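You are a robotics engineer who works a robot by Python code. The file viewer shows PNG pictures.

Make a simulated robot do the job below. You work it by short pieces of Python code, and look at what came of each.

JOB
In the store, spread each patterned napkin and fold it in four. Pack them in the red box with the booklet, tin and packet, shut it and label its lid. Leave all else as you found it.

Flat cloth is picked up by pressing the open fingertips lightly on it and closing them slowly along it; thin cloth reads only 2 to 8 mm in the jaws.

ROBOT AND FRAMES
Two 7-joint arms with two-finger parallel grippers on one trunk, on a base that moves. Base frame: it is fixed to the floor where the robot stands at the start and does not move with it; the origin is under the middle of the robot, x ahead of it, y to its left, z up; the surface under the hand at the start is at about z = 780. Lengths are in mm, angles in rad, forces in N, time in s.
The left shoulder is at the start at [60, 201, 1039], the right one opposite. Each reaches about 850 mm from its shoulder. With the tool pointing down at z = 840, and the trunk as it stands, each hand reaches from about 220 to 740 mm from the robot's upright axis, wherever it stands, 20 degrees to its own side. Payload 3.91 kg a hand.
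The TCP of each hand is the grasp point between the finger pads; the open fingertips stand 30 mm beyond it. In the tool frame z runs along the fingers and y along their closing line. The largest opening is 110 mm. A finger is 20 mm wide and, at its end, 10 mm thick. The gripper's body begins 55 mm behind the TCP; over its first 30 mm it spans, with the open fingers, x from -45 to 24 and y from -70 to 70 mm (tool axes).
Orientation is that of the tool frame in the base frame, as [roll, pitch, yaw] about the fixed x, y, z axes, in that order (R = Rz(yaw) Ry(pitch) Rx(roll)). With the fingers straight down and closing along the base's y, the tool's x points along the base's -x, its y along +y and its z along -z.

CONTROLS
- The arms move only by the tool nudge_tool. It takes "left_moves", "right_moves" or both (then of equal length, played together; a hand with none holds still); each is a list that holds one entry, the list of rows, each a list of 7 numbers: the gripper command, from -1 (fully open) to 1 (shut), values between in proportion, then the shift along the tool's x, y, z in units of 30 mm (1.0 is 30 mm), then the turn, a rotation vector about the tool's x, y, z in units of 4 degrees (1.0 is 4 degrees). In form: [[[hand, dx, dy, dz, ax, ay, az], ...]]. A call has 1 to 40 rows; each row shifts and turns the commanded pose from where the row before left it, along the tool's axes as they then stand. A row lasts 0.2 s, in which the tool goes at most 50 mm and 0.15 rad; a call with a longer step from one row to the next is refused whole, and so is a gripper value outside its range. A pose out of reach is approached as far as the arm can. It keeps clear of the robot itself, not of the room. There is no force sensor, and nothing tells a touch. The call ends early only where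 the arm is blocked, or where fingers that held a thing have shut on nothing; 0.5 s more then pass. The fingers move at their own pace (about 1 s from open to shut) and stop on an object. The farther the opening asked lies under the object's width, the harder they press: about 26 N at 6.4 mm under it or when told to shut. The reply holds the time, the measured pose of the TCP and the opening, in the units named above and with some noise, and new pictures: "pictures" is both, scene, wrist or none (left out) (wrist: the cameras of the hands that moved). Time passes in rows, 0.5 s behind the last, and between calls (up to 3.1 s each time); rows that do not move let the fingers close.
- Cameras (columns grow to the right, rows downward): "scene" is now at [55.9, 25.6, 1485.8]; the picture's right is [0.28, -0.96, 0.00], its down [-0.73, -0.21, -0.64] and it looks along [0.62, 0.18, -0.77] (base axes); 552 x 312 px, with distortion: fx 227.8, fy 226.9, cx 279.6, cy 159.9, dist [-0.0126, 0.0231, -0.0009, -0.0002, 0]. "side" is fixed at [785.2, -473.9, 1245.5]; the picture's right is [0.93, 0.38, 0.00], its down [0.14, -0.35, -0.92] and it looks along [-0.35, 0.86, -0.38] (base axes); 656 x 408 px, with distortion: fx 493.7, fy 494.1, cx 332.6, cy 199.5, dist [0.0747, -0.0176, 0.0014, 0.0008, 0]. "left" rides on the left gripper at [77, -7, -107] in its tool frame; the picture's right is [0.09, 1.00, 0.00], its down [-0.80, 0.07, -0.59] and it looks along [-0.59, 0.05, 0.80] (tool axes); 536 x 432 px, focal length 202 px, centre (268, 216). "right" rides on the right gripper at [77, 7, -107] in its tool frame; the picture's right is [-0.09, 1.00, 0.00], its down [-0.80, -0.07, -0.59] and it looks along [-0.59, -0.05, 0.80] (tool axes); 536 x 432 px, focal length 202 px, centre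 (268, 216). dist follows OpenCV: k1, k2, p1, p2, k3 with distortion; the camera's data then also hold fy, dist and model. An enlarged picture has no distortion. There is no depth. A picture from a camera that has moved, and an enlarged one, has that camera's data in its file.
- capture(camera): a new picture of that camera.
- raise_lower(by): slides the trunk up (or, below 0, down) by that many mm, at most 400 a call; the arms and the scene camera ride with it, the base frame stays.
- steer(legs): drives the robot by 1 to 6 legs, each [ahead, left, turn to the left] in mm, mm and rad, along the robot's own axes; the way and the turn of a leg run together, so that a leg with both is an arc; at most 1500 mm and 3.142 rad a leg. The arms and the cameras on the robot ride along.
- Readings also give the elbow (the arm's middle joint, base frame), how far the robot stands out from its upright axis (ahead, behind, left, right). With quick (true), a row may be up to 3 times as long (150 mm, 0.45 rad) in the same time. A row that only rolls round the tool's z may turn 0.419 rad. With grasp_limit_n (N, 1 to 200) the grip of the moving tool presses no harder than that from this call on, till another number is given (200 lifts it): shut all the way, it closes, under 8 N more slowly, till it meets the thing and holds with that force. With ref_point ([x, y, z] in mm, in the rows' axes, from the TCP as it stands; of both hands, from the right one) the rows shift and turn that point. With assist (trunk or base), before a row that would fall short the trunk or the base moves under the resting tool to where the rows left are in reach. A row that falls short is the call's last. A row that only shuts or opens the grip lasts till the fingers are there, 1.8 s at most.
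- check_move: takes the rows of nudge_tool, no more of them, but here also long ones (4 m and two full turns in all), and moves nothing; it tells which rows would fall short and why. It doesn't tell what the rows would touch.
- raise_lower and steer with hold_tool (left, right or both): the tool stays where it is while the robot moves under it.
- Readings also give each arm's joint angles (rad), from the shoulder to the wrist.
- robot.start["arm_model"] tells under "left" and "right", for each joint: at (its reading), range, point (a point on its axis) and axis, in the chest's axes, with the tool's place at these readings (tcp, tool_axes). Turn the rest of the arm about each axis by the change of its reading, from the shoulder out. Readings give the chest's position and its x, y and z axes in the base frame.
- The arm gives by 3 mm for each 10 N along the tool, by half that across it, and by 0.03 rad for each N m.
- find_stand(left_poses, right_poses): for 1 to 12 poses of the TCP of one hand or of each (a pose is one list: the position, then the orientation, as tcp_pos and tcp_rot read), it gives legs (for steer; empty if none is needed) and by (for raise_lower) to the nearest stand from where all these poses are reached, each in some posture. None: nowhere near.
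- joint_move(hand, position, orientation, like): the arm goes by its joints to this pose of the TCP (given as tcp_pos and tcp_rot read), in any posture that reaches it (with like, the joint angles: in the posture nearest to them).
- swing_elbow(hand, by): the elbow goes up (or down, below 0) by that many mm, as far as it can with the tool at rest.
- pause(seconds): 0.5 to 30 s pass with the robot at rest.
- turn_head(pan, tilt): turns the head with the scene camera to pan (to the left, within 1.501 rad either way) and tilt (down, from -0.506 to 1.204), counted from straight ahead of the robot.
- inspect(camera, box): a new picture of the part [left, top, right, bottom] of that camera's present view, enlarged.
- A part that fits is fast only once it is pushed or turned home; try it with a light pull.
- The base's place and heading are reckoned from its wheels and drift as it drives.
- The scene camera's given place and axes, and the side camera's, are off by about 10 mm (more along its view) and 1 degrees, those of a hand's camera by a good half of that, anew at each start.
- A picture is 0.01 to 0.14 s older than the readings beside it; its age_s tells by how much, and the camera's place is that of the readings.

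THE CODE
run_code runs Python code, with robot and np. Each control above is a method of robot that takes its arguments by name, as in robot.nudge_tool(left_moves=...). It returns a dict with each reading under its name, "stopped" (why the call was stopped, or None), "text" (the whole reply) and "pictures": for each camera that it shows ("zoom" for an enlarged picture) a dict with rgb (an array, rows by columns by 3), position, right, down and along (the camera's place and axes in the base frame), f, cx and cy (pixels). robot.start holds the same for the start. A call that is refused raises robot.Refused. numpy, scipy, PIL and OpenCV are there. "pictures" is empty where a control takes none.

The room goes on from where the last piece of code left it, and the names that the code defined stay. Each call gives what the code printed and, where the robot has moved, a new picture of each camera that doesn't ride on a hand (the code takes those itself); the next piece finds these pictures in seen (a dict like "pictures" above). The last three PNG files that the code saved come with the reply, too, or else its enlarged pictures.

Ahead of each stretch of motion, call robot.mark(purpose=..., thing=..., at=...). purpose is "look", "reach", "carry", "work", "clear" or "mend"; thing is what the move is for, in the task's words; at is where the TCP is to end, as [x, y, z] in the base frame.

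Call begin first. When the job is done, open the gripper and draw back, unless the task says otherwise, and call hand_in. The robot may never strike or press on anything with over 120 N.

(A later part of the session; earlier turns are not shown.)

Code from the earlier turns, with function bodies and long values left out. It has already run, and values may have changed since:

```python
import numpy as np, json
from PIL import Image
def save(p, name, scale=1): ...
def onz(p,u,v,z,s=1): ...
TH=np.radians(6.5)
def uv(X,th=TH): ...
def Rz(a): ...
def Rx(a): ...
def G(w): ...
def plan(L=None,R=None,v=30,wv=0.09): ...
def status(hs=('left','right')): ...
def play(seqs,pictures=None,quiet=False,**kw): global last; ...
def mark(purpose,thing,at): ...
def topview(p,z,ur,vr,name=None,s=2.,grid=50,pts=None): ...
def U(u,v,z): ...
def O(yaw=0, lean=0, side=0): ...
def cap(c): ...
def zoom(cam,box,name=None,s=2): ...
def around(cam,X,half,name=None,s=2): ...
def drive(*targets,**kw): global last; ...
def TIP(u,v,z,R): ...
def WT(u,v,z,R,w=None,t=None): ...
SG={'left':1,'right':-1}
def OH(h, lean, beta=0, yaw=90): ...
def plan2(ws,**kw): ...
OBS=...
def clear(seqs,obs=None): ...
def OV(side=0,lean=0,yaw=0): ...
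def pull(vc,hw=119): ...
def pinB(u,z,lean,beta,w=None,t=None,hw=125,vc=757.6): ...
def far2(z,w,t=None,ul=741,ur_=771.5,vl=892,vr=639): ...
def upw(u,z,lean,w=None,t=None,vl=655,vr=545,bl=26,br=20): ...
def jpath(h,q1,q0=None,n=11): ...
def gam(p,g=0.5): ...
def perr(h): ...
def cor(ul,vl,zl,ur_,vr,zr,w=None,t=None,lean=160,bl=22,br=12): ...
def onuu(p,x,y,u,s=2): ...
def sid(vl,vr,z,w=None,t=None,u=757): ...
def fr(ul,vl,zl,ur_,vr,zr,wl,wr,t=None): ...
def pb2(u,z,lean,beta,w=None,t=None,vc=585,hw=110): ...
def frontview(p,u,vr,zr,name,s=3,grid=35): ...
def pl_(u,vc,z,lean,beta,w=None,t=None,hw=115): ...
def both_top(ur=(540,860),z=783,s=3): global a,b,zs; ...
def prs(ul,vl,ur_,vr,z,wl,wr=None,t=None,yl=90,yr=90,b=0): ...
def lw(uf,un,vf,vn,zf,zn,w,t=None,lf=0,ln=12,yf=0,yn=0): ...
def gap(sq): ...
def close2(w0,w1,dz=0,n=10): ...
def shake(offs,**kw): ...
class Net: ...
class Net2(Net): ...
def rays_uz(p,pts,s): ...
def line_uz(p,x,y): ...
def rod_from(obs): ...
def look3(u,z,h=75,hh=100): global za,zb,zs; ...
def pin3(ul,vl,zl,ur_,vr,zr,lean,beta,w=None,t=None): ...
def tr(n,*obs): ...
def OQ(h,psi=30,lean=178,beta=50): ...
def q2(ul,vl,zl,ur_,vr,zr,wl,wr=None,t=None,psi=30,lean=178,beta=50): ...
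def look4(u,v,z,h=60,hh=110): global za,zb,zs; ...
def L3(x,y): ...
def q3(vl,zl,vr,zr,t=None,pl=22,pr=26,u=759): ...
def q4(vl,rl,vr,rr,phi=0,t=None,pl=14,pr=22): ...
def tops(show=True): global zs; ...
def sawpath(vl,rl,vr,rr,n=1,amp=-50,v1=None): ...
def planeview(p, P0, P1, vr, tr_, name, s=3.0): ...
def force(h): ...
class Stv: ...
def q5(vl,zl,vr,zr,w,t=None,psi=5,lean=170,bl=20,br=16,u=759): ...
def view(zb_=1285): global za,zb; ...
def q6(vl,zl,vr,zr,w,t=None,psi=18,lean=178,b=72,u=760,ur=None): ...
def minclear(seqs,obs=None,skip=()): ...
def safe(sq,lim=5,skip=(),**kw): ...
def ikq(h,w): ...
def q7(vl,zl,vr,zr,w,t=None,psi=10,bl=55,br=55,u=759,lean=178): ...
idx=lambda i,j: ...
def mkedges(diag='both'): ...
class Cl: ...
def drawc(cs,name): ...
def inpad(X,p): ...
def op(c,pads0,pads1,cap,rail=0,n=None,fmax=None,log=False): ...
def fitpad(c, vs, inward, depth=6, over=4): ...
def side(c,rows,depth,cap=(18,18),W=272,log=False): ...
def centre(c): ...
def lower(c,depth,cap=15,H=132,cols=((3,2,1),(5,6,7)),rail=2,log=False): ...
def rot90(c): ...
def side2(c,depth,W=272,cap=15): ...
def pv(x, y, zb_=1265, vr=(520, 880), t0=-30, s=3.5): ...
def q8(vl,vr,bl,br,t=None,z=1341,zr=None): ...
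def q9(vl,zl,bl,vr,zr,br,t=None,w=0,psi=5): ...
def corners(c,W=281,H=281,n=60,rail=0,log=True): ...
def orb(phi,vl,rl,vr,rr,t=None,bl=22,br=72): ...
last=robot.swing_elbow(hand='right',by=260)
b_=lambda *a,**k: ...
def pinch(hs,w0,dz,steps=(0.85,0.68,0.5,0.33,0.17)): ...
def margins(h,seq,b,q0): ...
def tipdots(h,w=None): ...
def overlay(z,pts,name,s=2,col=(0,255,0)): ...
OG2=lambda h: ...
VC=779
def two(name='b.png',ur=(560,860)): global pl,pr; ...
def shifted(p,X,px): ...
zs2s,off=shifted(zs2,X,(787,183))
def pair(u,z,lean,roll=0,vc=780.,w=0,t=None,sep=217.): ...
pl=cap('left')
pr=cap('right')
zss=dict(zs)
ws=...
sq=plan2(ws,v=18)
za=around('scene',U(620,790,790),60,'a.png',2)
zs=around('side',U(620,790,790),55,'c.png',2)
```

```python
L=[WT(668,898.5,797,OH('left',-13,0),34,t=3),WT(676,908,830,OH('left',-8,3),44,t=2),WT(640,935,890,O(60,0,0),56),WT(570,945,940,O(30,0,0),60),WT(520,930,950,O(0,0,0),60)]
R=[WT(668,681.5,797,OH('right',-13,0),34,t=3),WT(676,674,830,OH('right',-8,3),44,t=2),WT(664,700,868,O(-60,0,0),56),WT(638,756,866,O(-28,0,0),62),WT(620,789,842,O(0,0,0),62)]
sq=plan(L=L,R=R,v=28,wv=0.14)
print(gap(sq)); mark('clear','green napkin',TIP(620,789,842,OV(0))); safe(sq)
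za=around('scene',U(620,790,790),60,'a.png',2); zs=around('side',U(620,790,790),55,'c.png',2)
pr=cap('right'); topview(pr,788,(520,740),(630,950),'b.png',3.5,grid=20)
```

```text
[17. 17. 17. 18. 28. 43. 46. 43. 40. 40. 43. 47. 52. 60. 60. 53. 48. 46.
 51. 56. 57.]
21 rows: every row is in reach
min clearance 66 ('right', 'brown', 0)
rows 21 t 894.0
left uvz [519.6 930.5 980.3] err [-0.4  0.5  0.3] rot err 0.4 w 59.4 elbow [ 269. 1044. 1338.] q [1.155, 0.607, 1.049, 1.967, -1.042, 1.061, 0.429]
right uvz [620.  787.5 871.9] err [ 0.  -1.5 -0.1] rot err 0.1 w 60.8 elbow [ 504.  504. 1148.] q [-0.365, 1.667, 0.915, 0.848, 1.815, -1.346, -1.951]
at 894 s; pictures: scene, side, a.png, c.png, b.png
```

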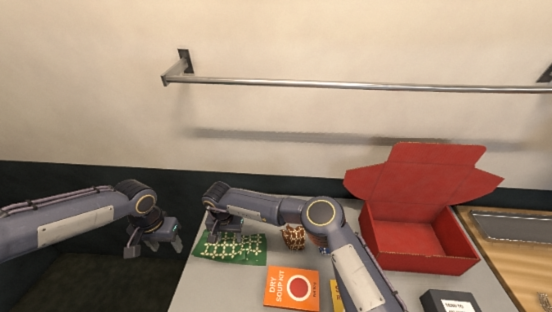

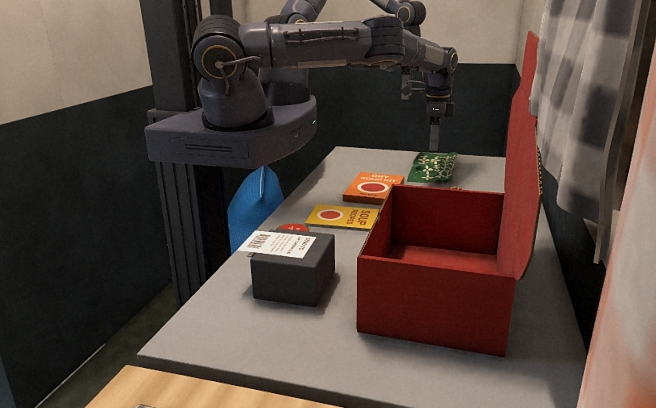

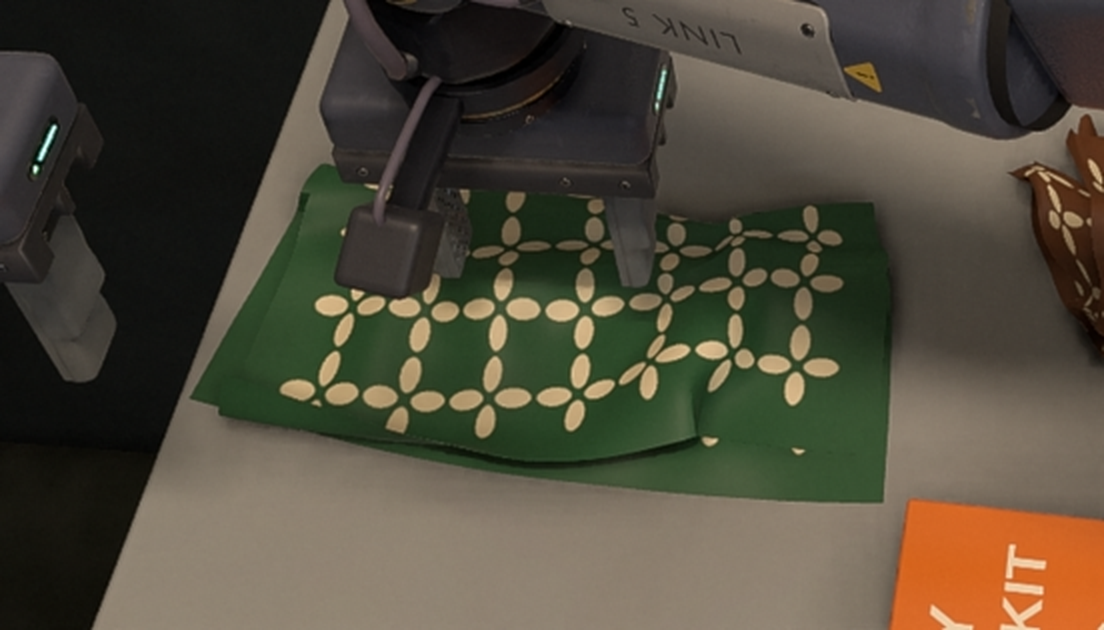

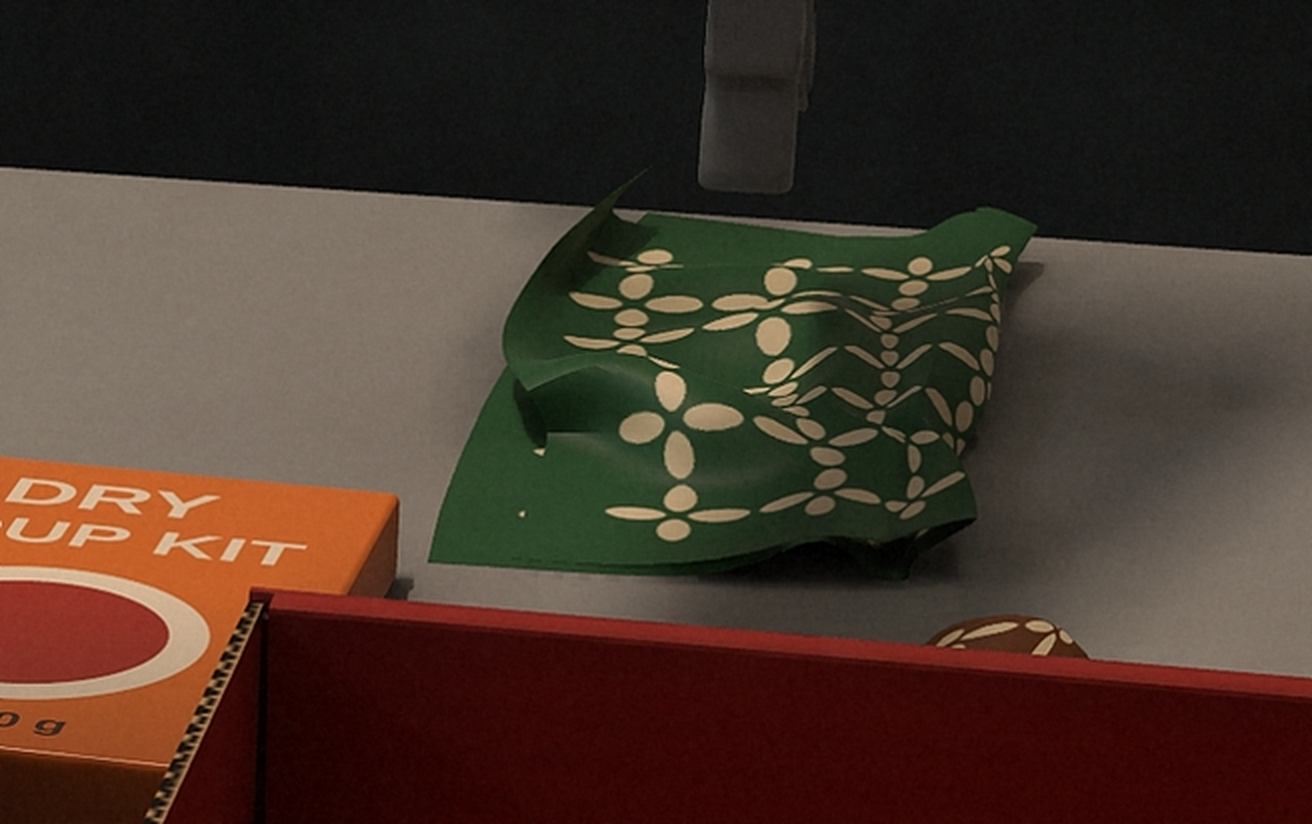

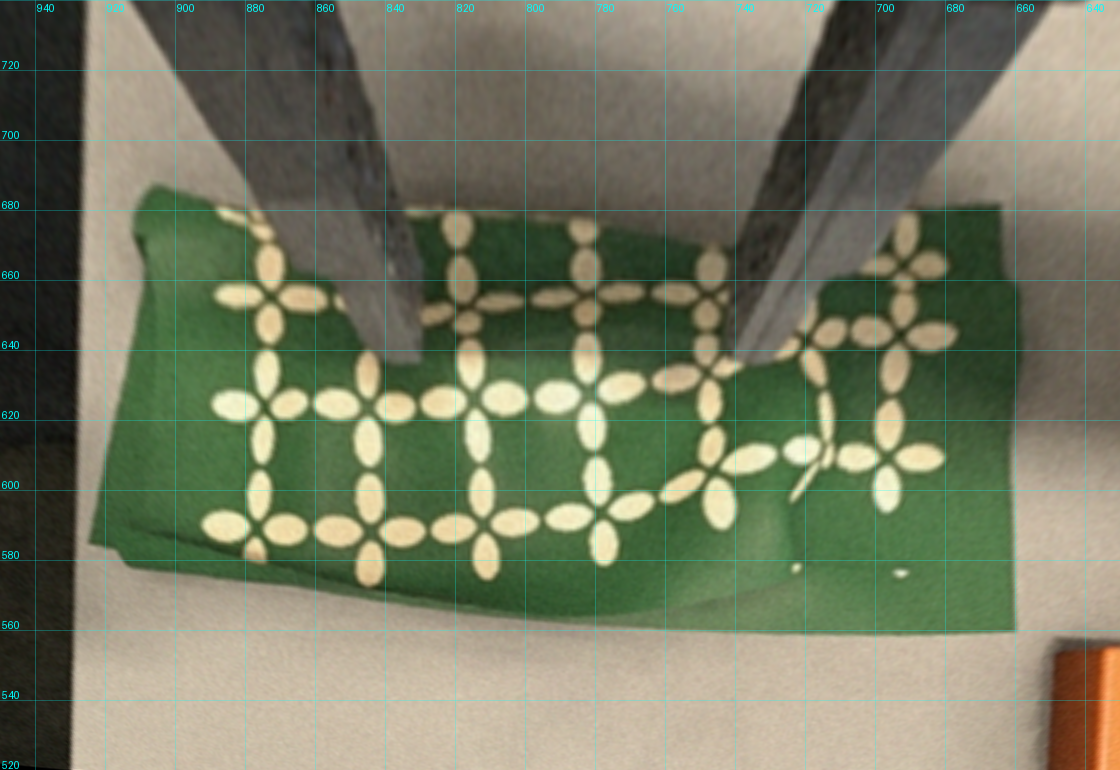

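```python
R0=OV(0); U2,V2=619,787.5
sq=plan(R=[WT(U2,V2,800,R0,64),WT(U2,V2,786,R0,64,t=1.5),WT(U2,V2,780,R0,64,t=1.5)],v=22)
sq['right']+=[(TIP(U2,V2,779.6+(0.25 if i%2 else 0),R0),R0,G(w)) for i,w in enumerate((61,57.5,54,50.5,47,43.5,40))]
mark('work','green napkin: second fold',TIP(U2,V2,780,R0)); safe(sq)
za=around('scene',U(620,790,790),45,'a.png',2); zs=around('side',U(620,790,790),45,'c.png',2); zr=zoom('right',[148,40,388,240],'b.png',2)
```

```text
12 rows: every row is in reach
min clearance 85 ('right', 'table', 5)
rows 12 t 898.4
right uvz [619.8 786.7 811.7] err [ 0.8 -0.8  2.1] rot err 0.2 w 39.2 elbow [ 500.  513. 1112.] q [-0.358, 1.777, 0.88, 0.778, 1.782, -1.264, -1.976]
at 899 s; pictures: scene, side, a.png, c.png, b.png
```

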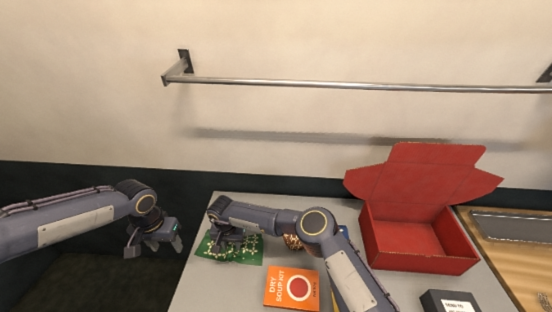

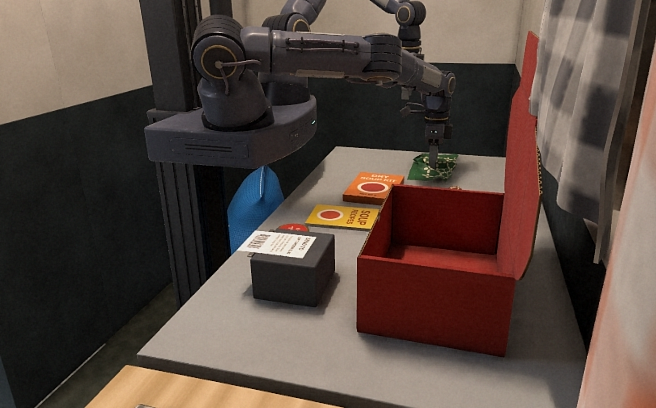

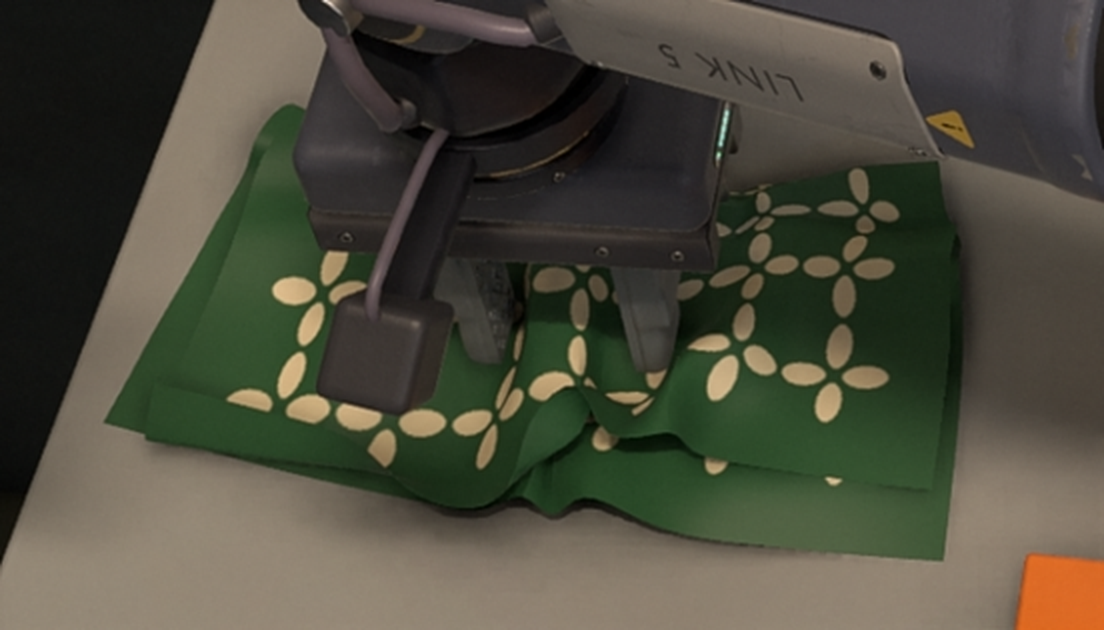

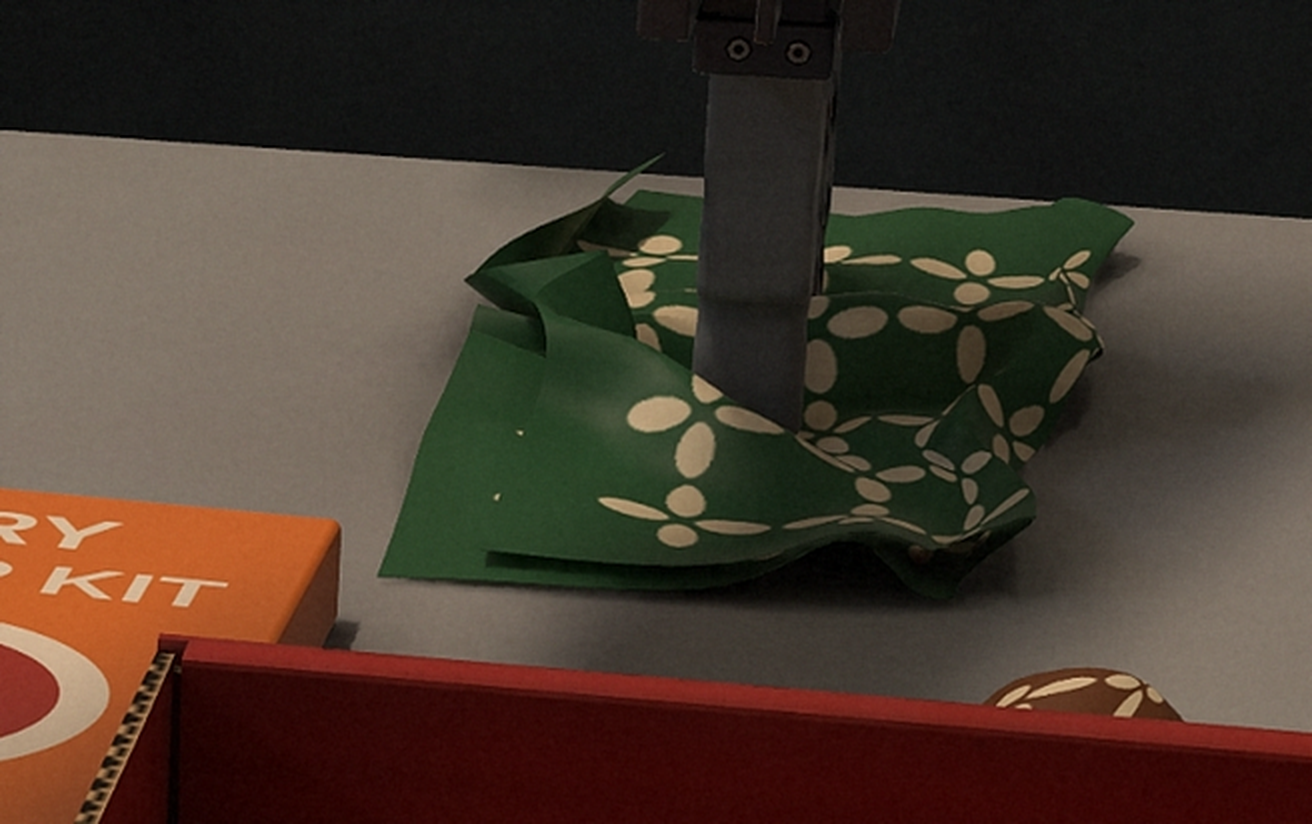

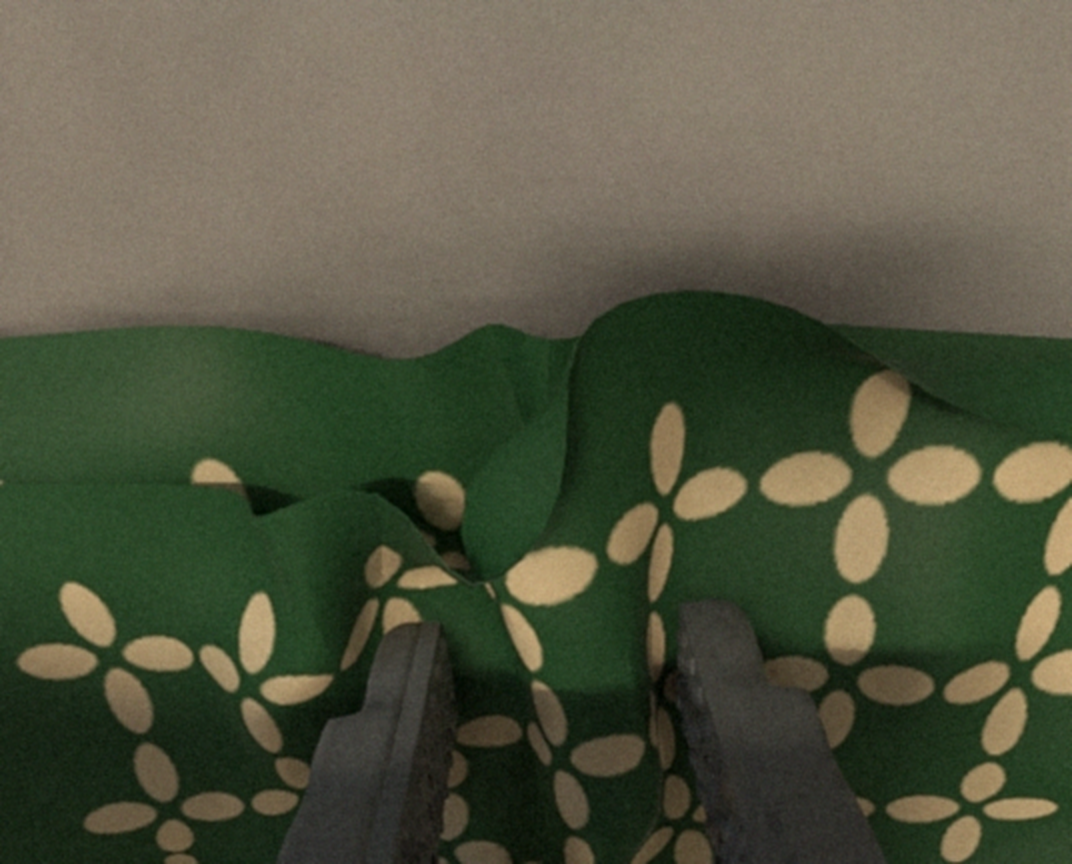

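```python
sq={'right':[(TIP(U2,V2,z,R0),R0,G(w)) for z,w in ((779.9,36),(779.6,32),(779.9,28),(779.6,24),(780,20),(779.8,16),(780.3,12),(780.6,0),(781.2,0),(782.5,0))]}
play(sq)
if last['right_grip_width']>1:
    sq=plan(R=[WT(U2+3,V2-3,830,R0,0),WT(U2+12,V2-22,895,R0,0),WT(U2+22,V2-55,935,R0,0,t=2)],v=22); safe(sq)
za=around('scene',U(640,735,880),45,'a.png',2); zs=around('side',U(640,735,880),50,'c.png',2); pl=cap('left'); zr=zoom('right',[148,40,388,240],'b.png',2)
```

```text
rows 10 t 907.0
right uvz [619.4 786.3 812. ] err [ 0.4 -1.2 -0.5] rot err 0.2 w 2.5 elbow [ 500.  512. 1113.] q [-0.356, 1.773, 0.88, 0.785, 1.78, -1.264, -1.977]
8 rows: every row is in reach
min clearance 102 ('right', 'table', 0)
rows 8 t 909.0
right uvz [641.5 731.1 965.6] err [ 0.5 -1.4  0.6] rot err 0.2 w 2.5 elbow [ 515.  446. 1204.] q [-0.253, 1.452, 0.97, 1.004, 1.876, -1.468, -1.986]
at 910 s; pictures: scene, side, a.png, c.png, b.png
```

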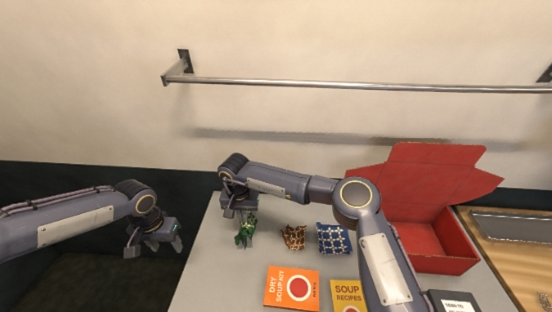

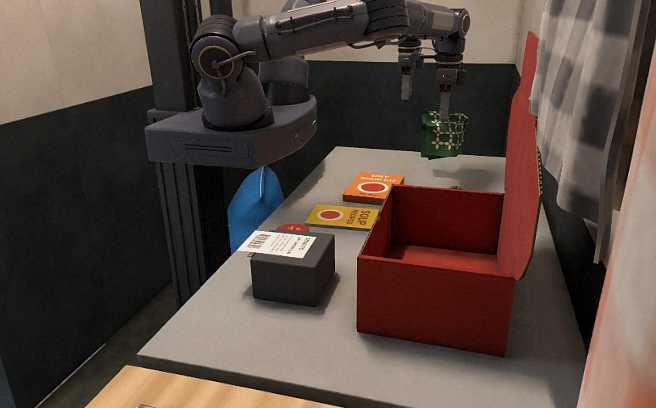

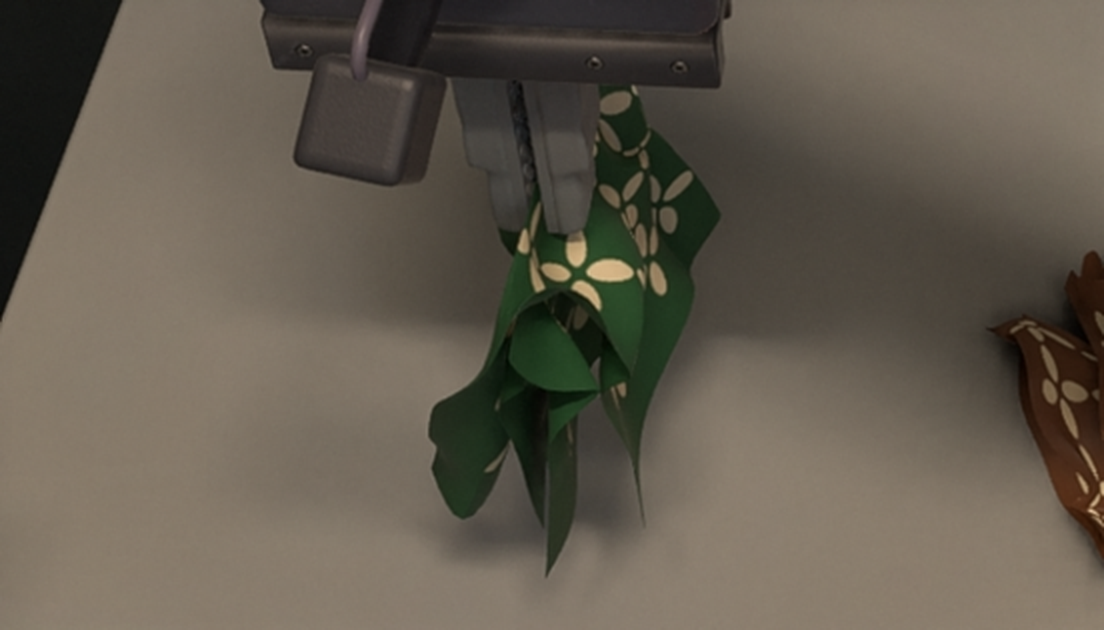

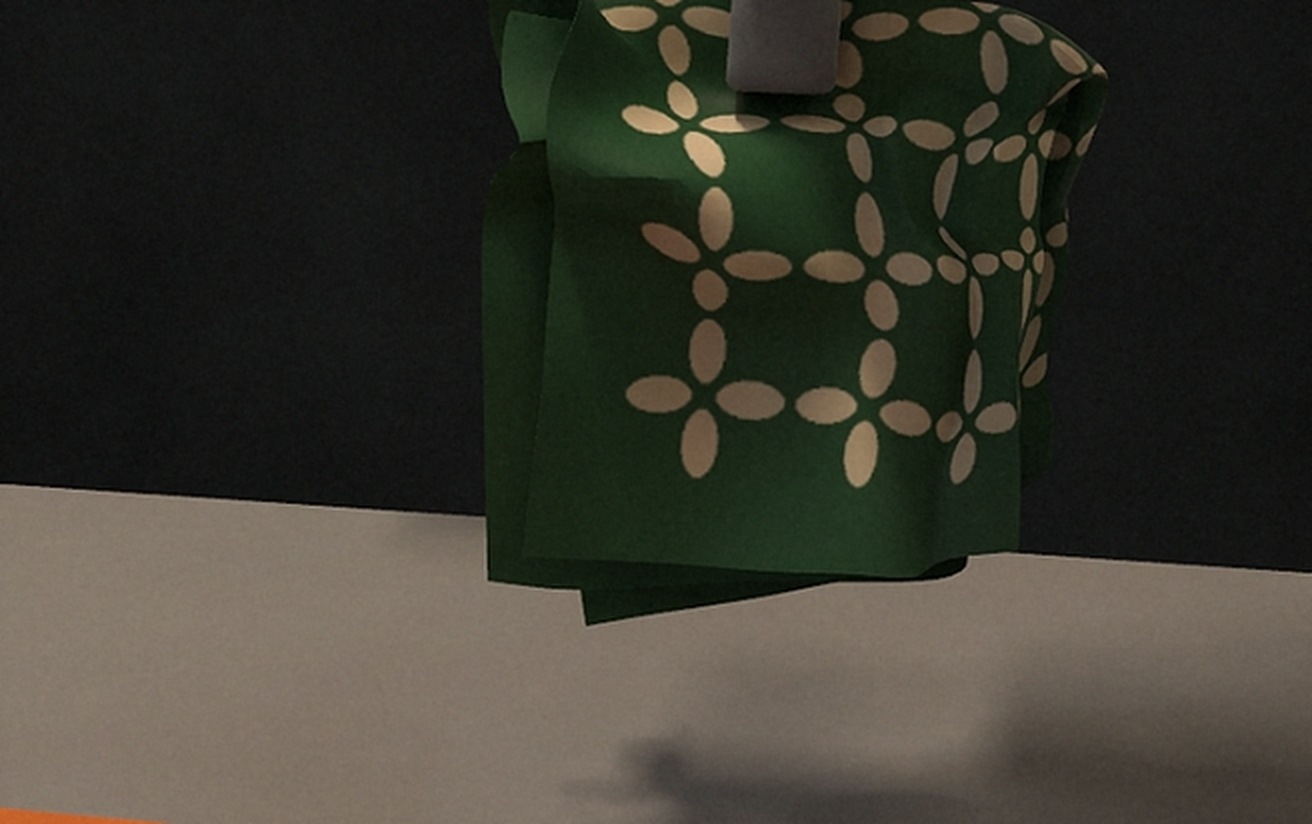

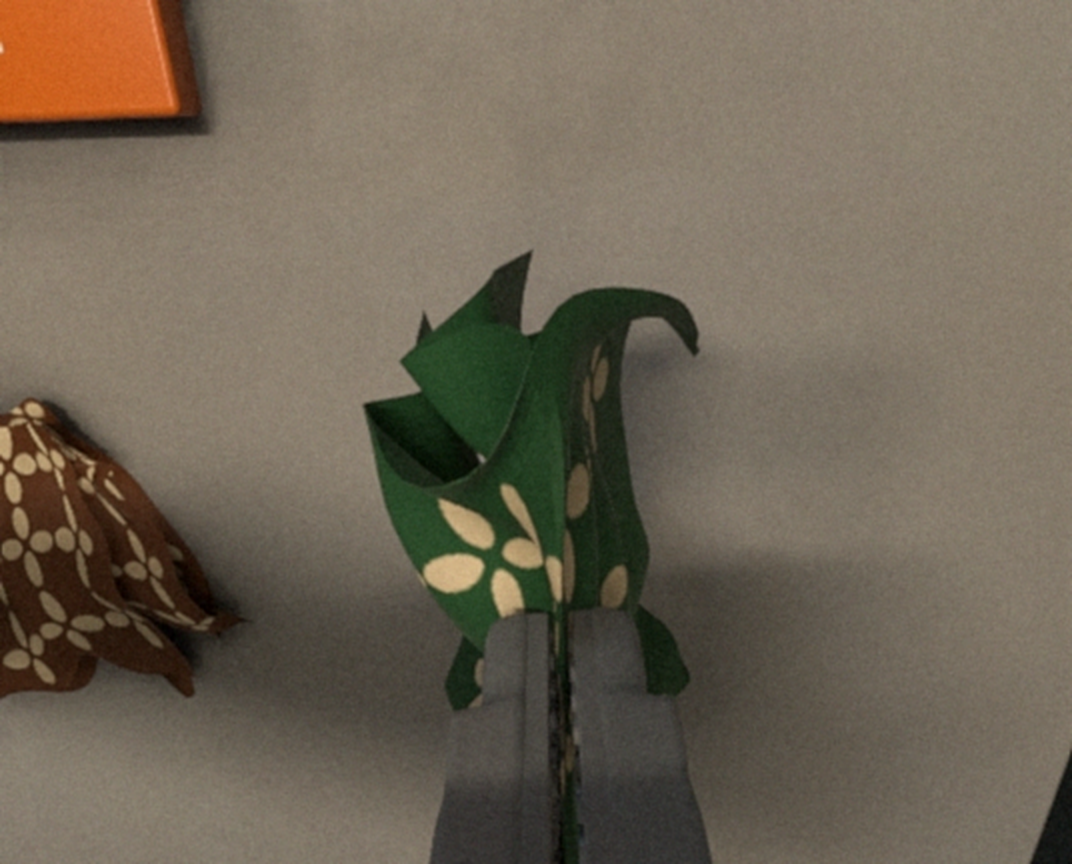

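```python
OBS['lid']=([768,-2,913],[785,303,1190]); OBS['wingL']=([765,303,935],[785,402,1110]); OBS['wingR']=([765,-105,935],[785,-2,1110])
sq=plan(R=[WT(655,600,1000,OV(0),0),WT(672,420,1042,OV(2,-1)),WT(684,270,1036,OV(5,-2)),WT(686,248,1015,OV(6,-2),t=2)],v=32)
mark('carry','green napkin: into the red box',TIP(686,248,1015,OV(6,-2))); safe(sq)
ps=cap('scene'); za=around('scene',U(670,150,880),90,'a.png',2); zs=around('side',U(670,150,900),130,'c.png',2); pr=cap('right'); save(pr,'b.png',2)
```

```text
18 rows: every row is in reach
min clearance 28 ('right', 'lid', 17)
rows 18 t 914.7
right uvz [ 686.9  243.4 1044.9] err [-0.2 -1.5  0.1] rot err 0.2 w 2.5 elbow [ 393.  133. 1248.] q [0.763, 0.977, 1.175, 1.194, 2.035, -1.58, -2.852]
at 915 s; pictures: scene, side, a.png, c.png, b.png
```

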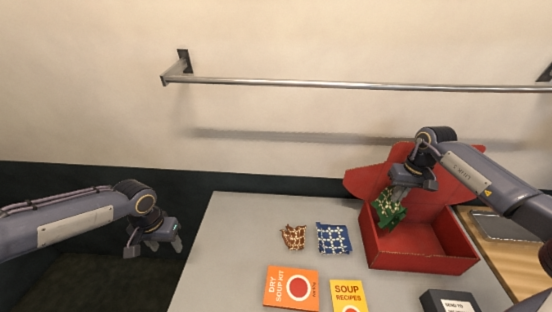

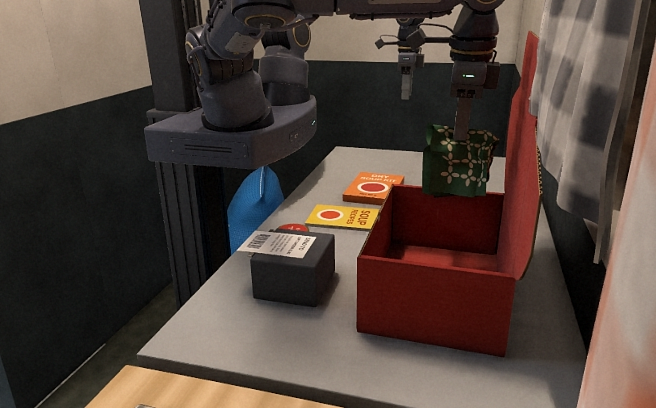

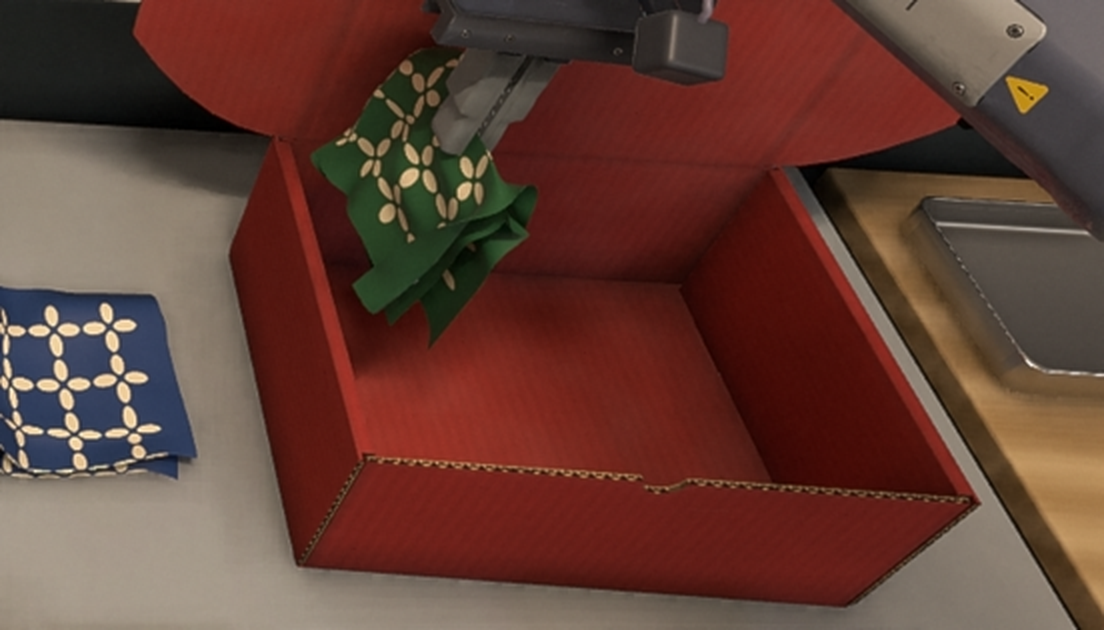

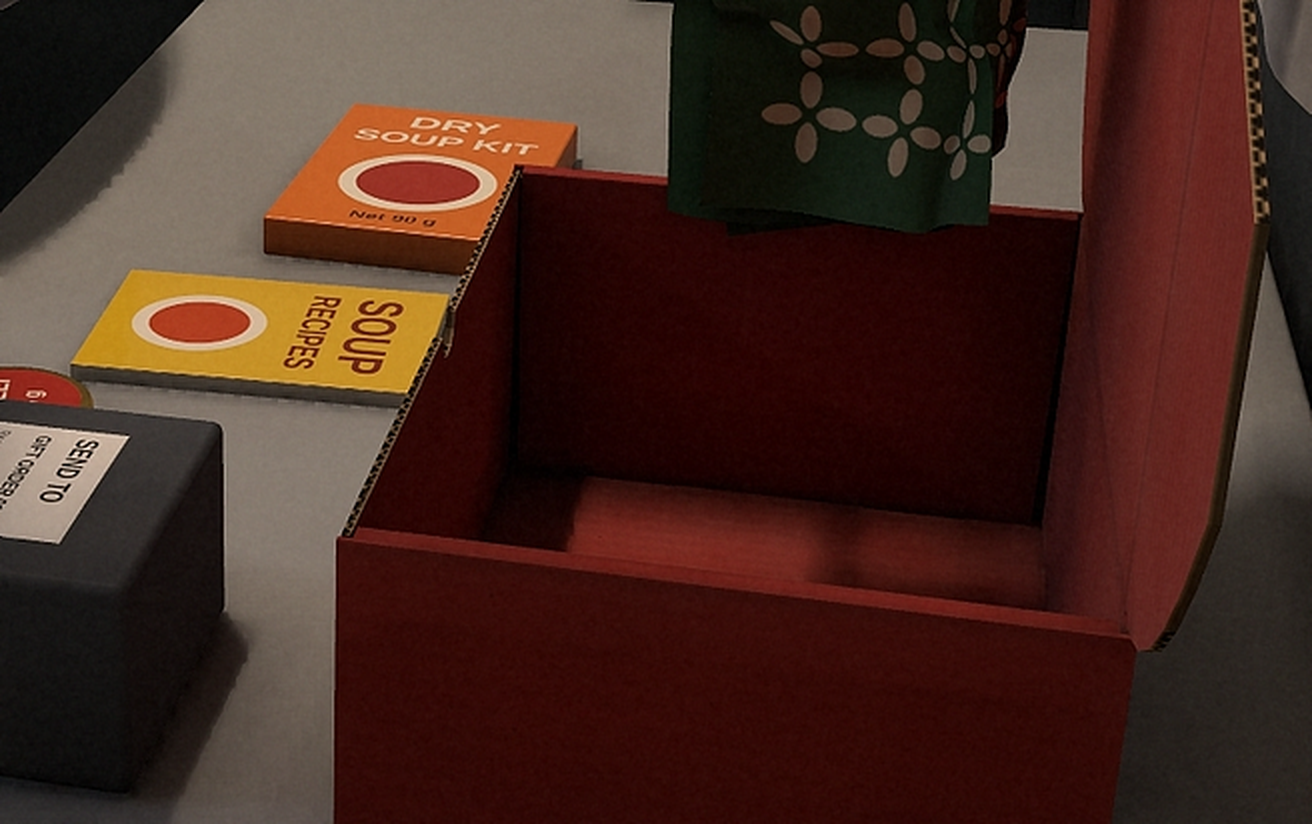

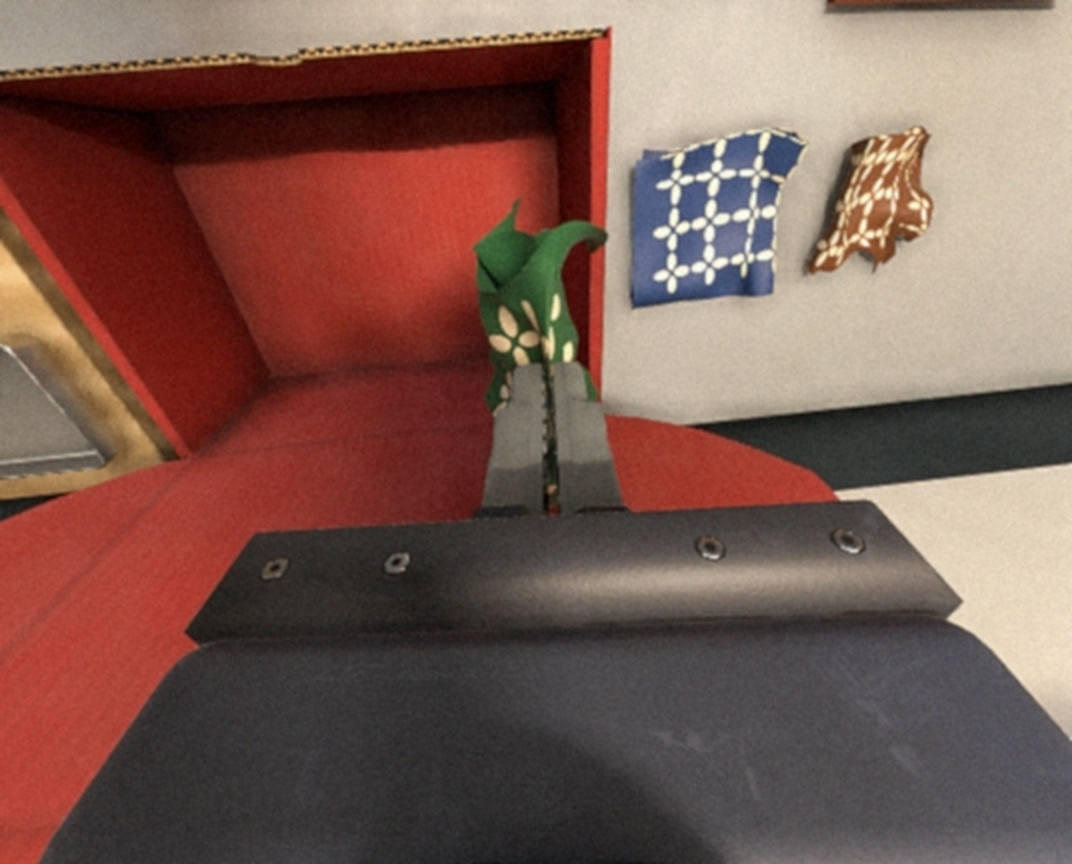

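```python
tr('front-left top outer',(pr,610,27),(za,359,455)); tr('notch',(pr,276,59),(za,665,490)); tr('back-right top inner',(pr,190,456),(za,775,168)); tr('floor back-right',(pr,270,378),(za,680,285))
for n,p_,q,z in (('floor FL',pr,(553,83),783),('floor FR',pr,(160,113),783),('floor BR',pr,(270,378),783),('FL top in',pr,(592,38),912),('left wall in',pr,(590,350),912),('left wall out',pr,(602,350),912),('right wall in',pr,(0,178),912),('FR top out',za,(980,503),912),('FR bot',za,(853,605),780),('FL bot',za,(297,566),780),('BL bot',za,(230,255),780),('BL top',za,(274,138),912),('FL top',za,(359,455),912)):
    print(n,uv(onz(p_,*q,z,2)))
```

```text
front-left top outer [570.1 296.9 904.8] [2.1, 2.1]
notch [566.3 144.7 894.2] [0.8, 0.8]
back-right top inner [760.5   5.1 910.9] [0.6, 0.6]
floor back-right [767.2  -2.4 776.9] [1.8, 1.8]
floor FL [572.6 284.4 783. ]
floor FR [566.7  16.6 783. ]
floor BR [764.5  -0.5 783. ]
FL top in [572.8 285.8 912. ]
left wall in [718.1 282.7 912. ]
left wall out [719.1 290.5 912. ]
right wall in [599.1  11.  912. ]
FR top out [558.7   7.1 912. ]
FR bot [563.9  -3.  780. ]
FL bot [569.6 297.3 780. ]
BL bot [773.1 292.5 780. ]
BL top [766.3 297.8 912. ]
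FL top [567.8 301.5 912. ]
at 915 s; pictures: none, as the robot has not moved
```

```python
OBS.pop('box')
OBS.update(front=([562,-4,780],[574,298,911]),wl=([562,285,780],[775,299,912]),wr=([562,-4,780],[775,11,912]),back=([763,-4,780],[776,298,912]))
OBS['lid']=([764,-4,912],[785,298,1190]); OBS['wingL']=([763,298,935],[785,398,1110]); OBS['wingR']=([760,-108,935],[785,-4,1110])
UB=687
sq=plan(R=[WT(UB,240,960,OV(8,-1),0),WT(UB,251,908,OV(16,-1)),WT(UB,250,888,OV(18,-1)),WT(UB,228,872,OV(19,-1)),WT(UB,200,850,OV(20,-1)),WT(UB,175,822,OV(21,-1)),WT(UB,162,804,OV(21,-1)),WT(UB,159,796,OV(21,-1),t=1.5)],v=20)
clear(sq); mark('work','green napkin: lay it folded in the box',TIP(UB,159,796,OV(21,-1))); safe(sq)
za=around('scene',U(670,150,850),70,'a.png',2); zs=around('side',U(670,150,850),130,'c.png',2); pr=cap('right'); save(pr,'b.png',2)
```

```text
right clearance {'lid': (24, 0), 'front': (15, 12), 'wr': (32, 14), 'back': (29, 14)}
15 rows: right hand would fall short: row 9, 10, 11, 12, 13, 14 (row 9: joint 7 at its end (1 is at the shoulder); short by 6.0 mm and 0.0 rad; another posture of the arm reaches the last pose; with assist the robot looks for a place from which the rows are in reach)
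min clearance 15 ('right', 'front', 14)
Traceback (most recent call last):
  File "code338", line 6, in <module>
    clear(sq); mark('work','green napkin: lay it folded in the box',TIP(UB,159,796,OV(21,-1))); safe(sq)
                                                                                                ~~~~^^^^
  File "code217", line 13, in safe
    assert 'every row' in t and m[0]>=lim, 'not played'
           ^^^^^^^^^^^^^^^^^^^^^^^^^^^^^^
AssertionError: not played
at 915 s; pictures: scene, side
```

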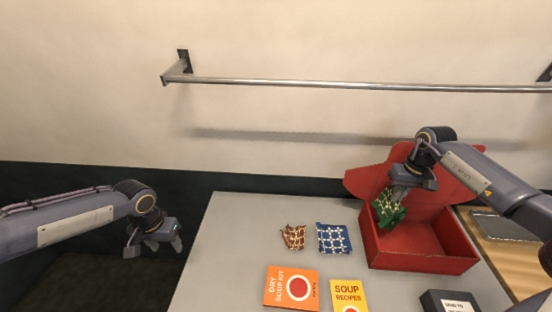

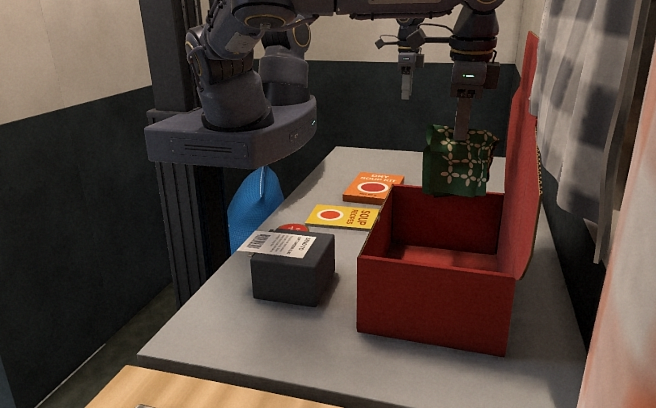

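```python
mark('carry','green napkin: into the red box',TIP(686,248,1015,OV(6,-2)))
drive((130,370,0),hold_tool='right')
status()
ps=cap('scene'); za=around('scene',U(670,150,880),90,'a.png',2); pr=cap('right'); save(pr,'b.png',2)
```

```text
stopped None base [131.1 372.6  -0.6] t 920.1 [620.0, 290.0, 540.0, 440.0]
left uvz [524.  716.1 980.6] err [0. 0. 0.] rot err 0.0 w 59.4 elbow [ 274.  832. 1338.] q [1.157, 0.609, 1.047, 1.965, -1.042, 1.061, 0.429]
right uvz [ 685.7  242.9 1045.6] err [0. 0. 0.] rot err 0.0 w 2.5 elbow [ 465.    5. 1251.] q [0.387, 1.075, 1.136, 1.318, 2.016, -1.524, -2.374]
at 921 s; pictures: scene, side, a.png, b.png
```

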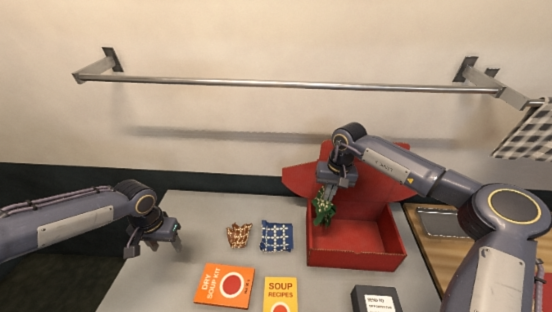

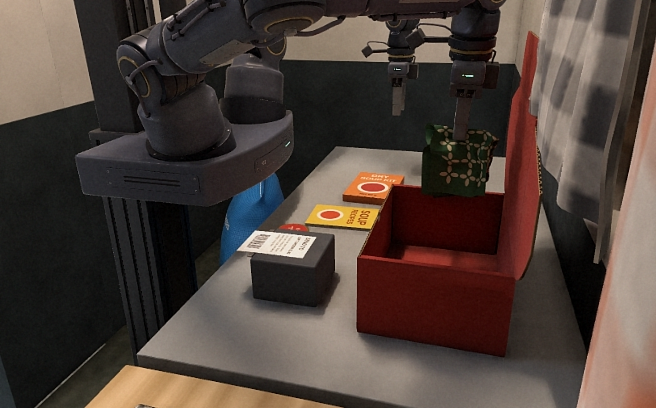

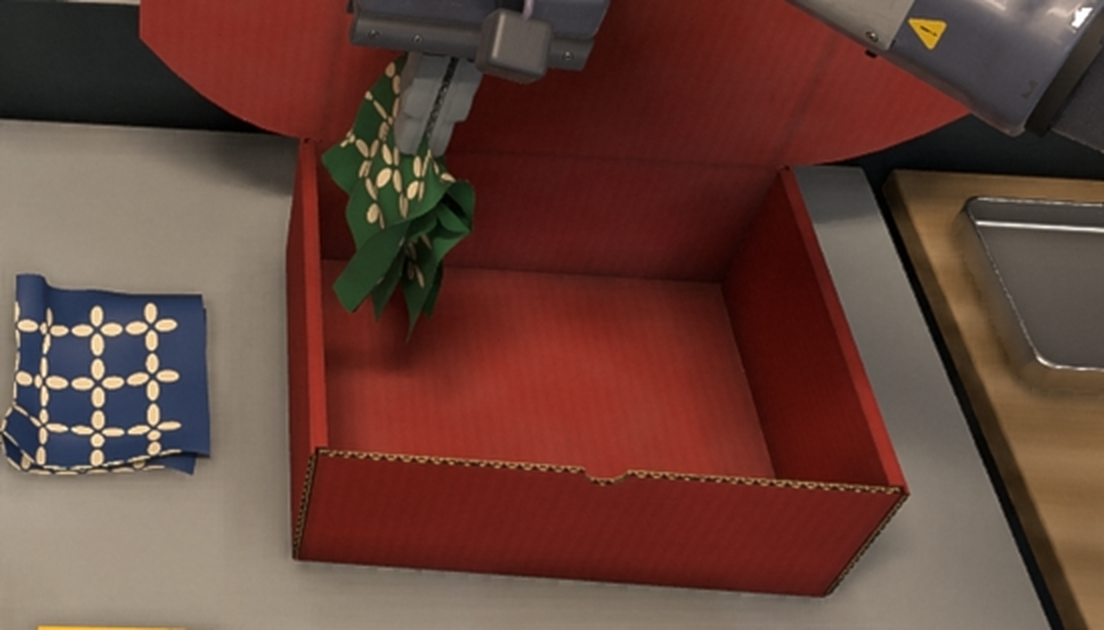

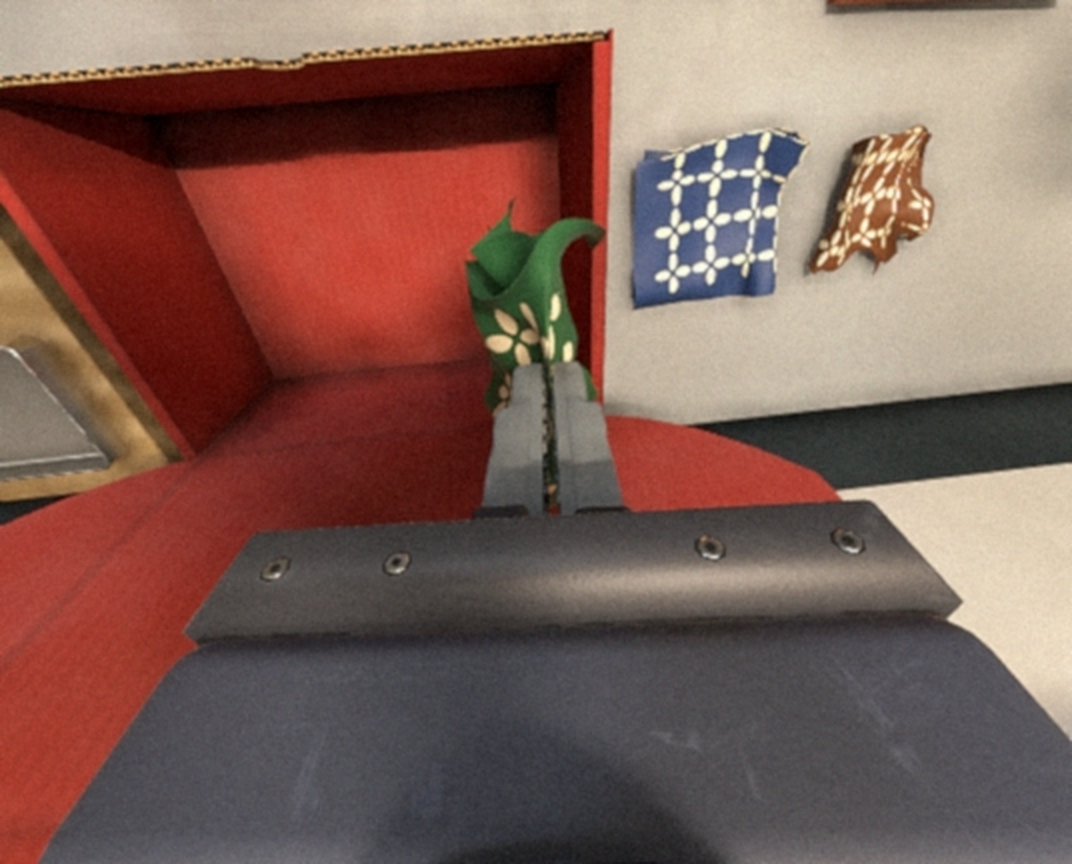

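```python
sq=plan(R=[WT(UB,240,960,OV(8,-1),0),WT(UB,251,908,OV(16,-1)),WT(UB,250,888,OV(18,-1)),WT(UB,228,872,OV(19,-1)),WT(UB,200,850,OV(20,-1)),WT(UB,175,822,OV(21,-1)),WT(UB,162,804,OV(21,-1)),WT(UB,159,796,OV(21,-1),t=1.5)],v=20)
clear(sq); mark('work','green napkin: lay it folded in the box',TIP(UB,159,796,OV(21,-1))); safe(sq)
za=around('scene',U(670,150,850),70,'a.png',2); zs=around('side',U(670,150,850),130,'c.png',2); pr=cap('right'); save(pr,'b.png',2)
```

```text
right clearance {'lid': (25, 14), 'front': (15, 12), 'wr': (32, 14), 'back': (29, 14)}
15 rows: every row is in reach
min clearance 15 ('right', 'front', 14)
rows 15 t 924.4
right uvz [687.4 147.8 824.2] err [-0.2 -0.4  0.2] rot err 0.3 w 2.5 elbow [ 428.  -70. 1106.] q [0.775, 1.419, 1.051, 1.278, 1.918, -1.145, -2.77]
at 925 s; pictures: scene, side, a.png, c.png, b.png
```

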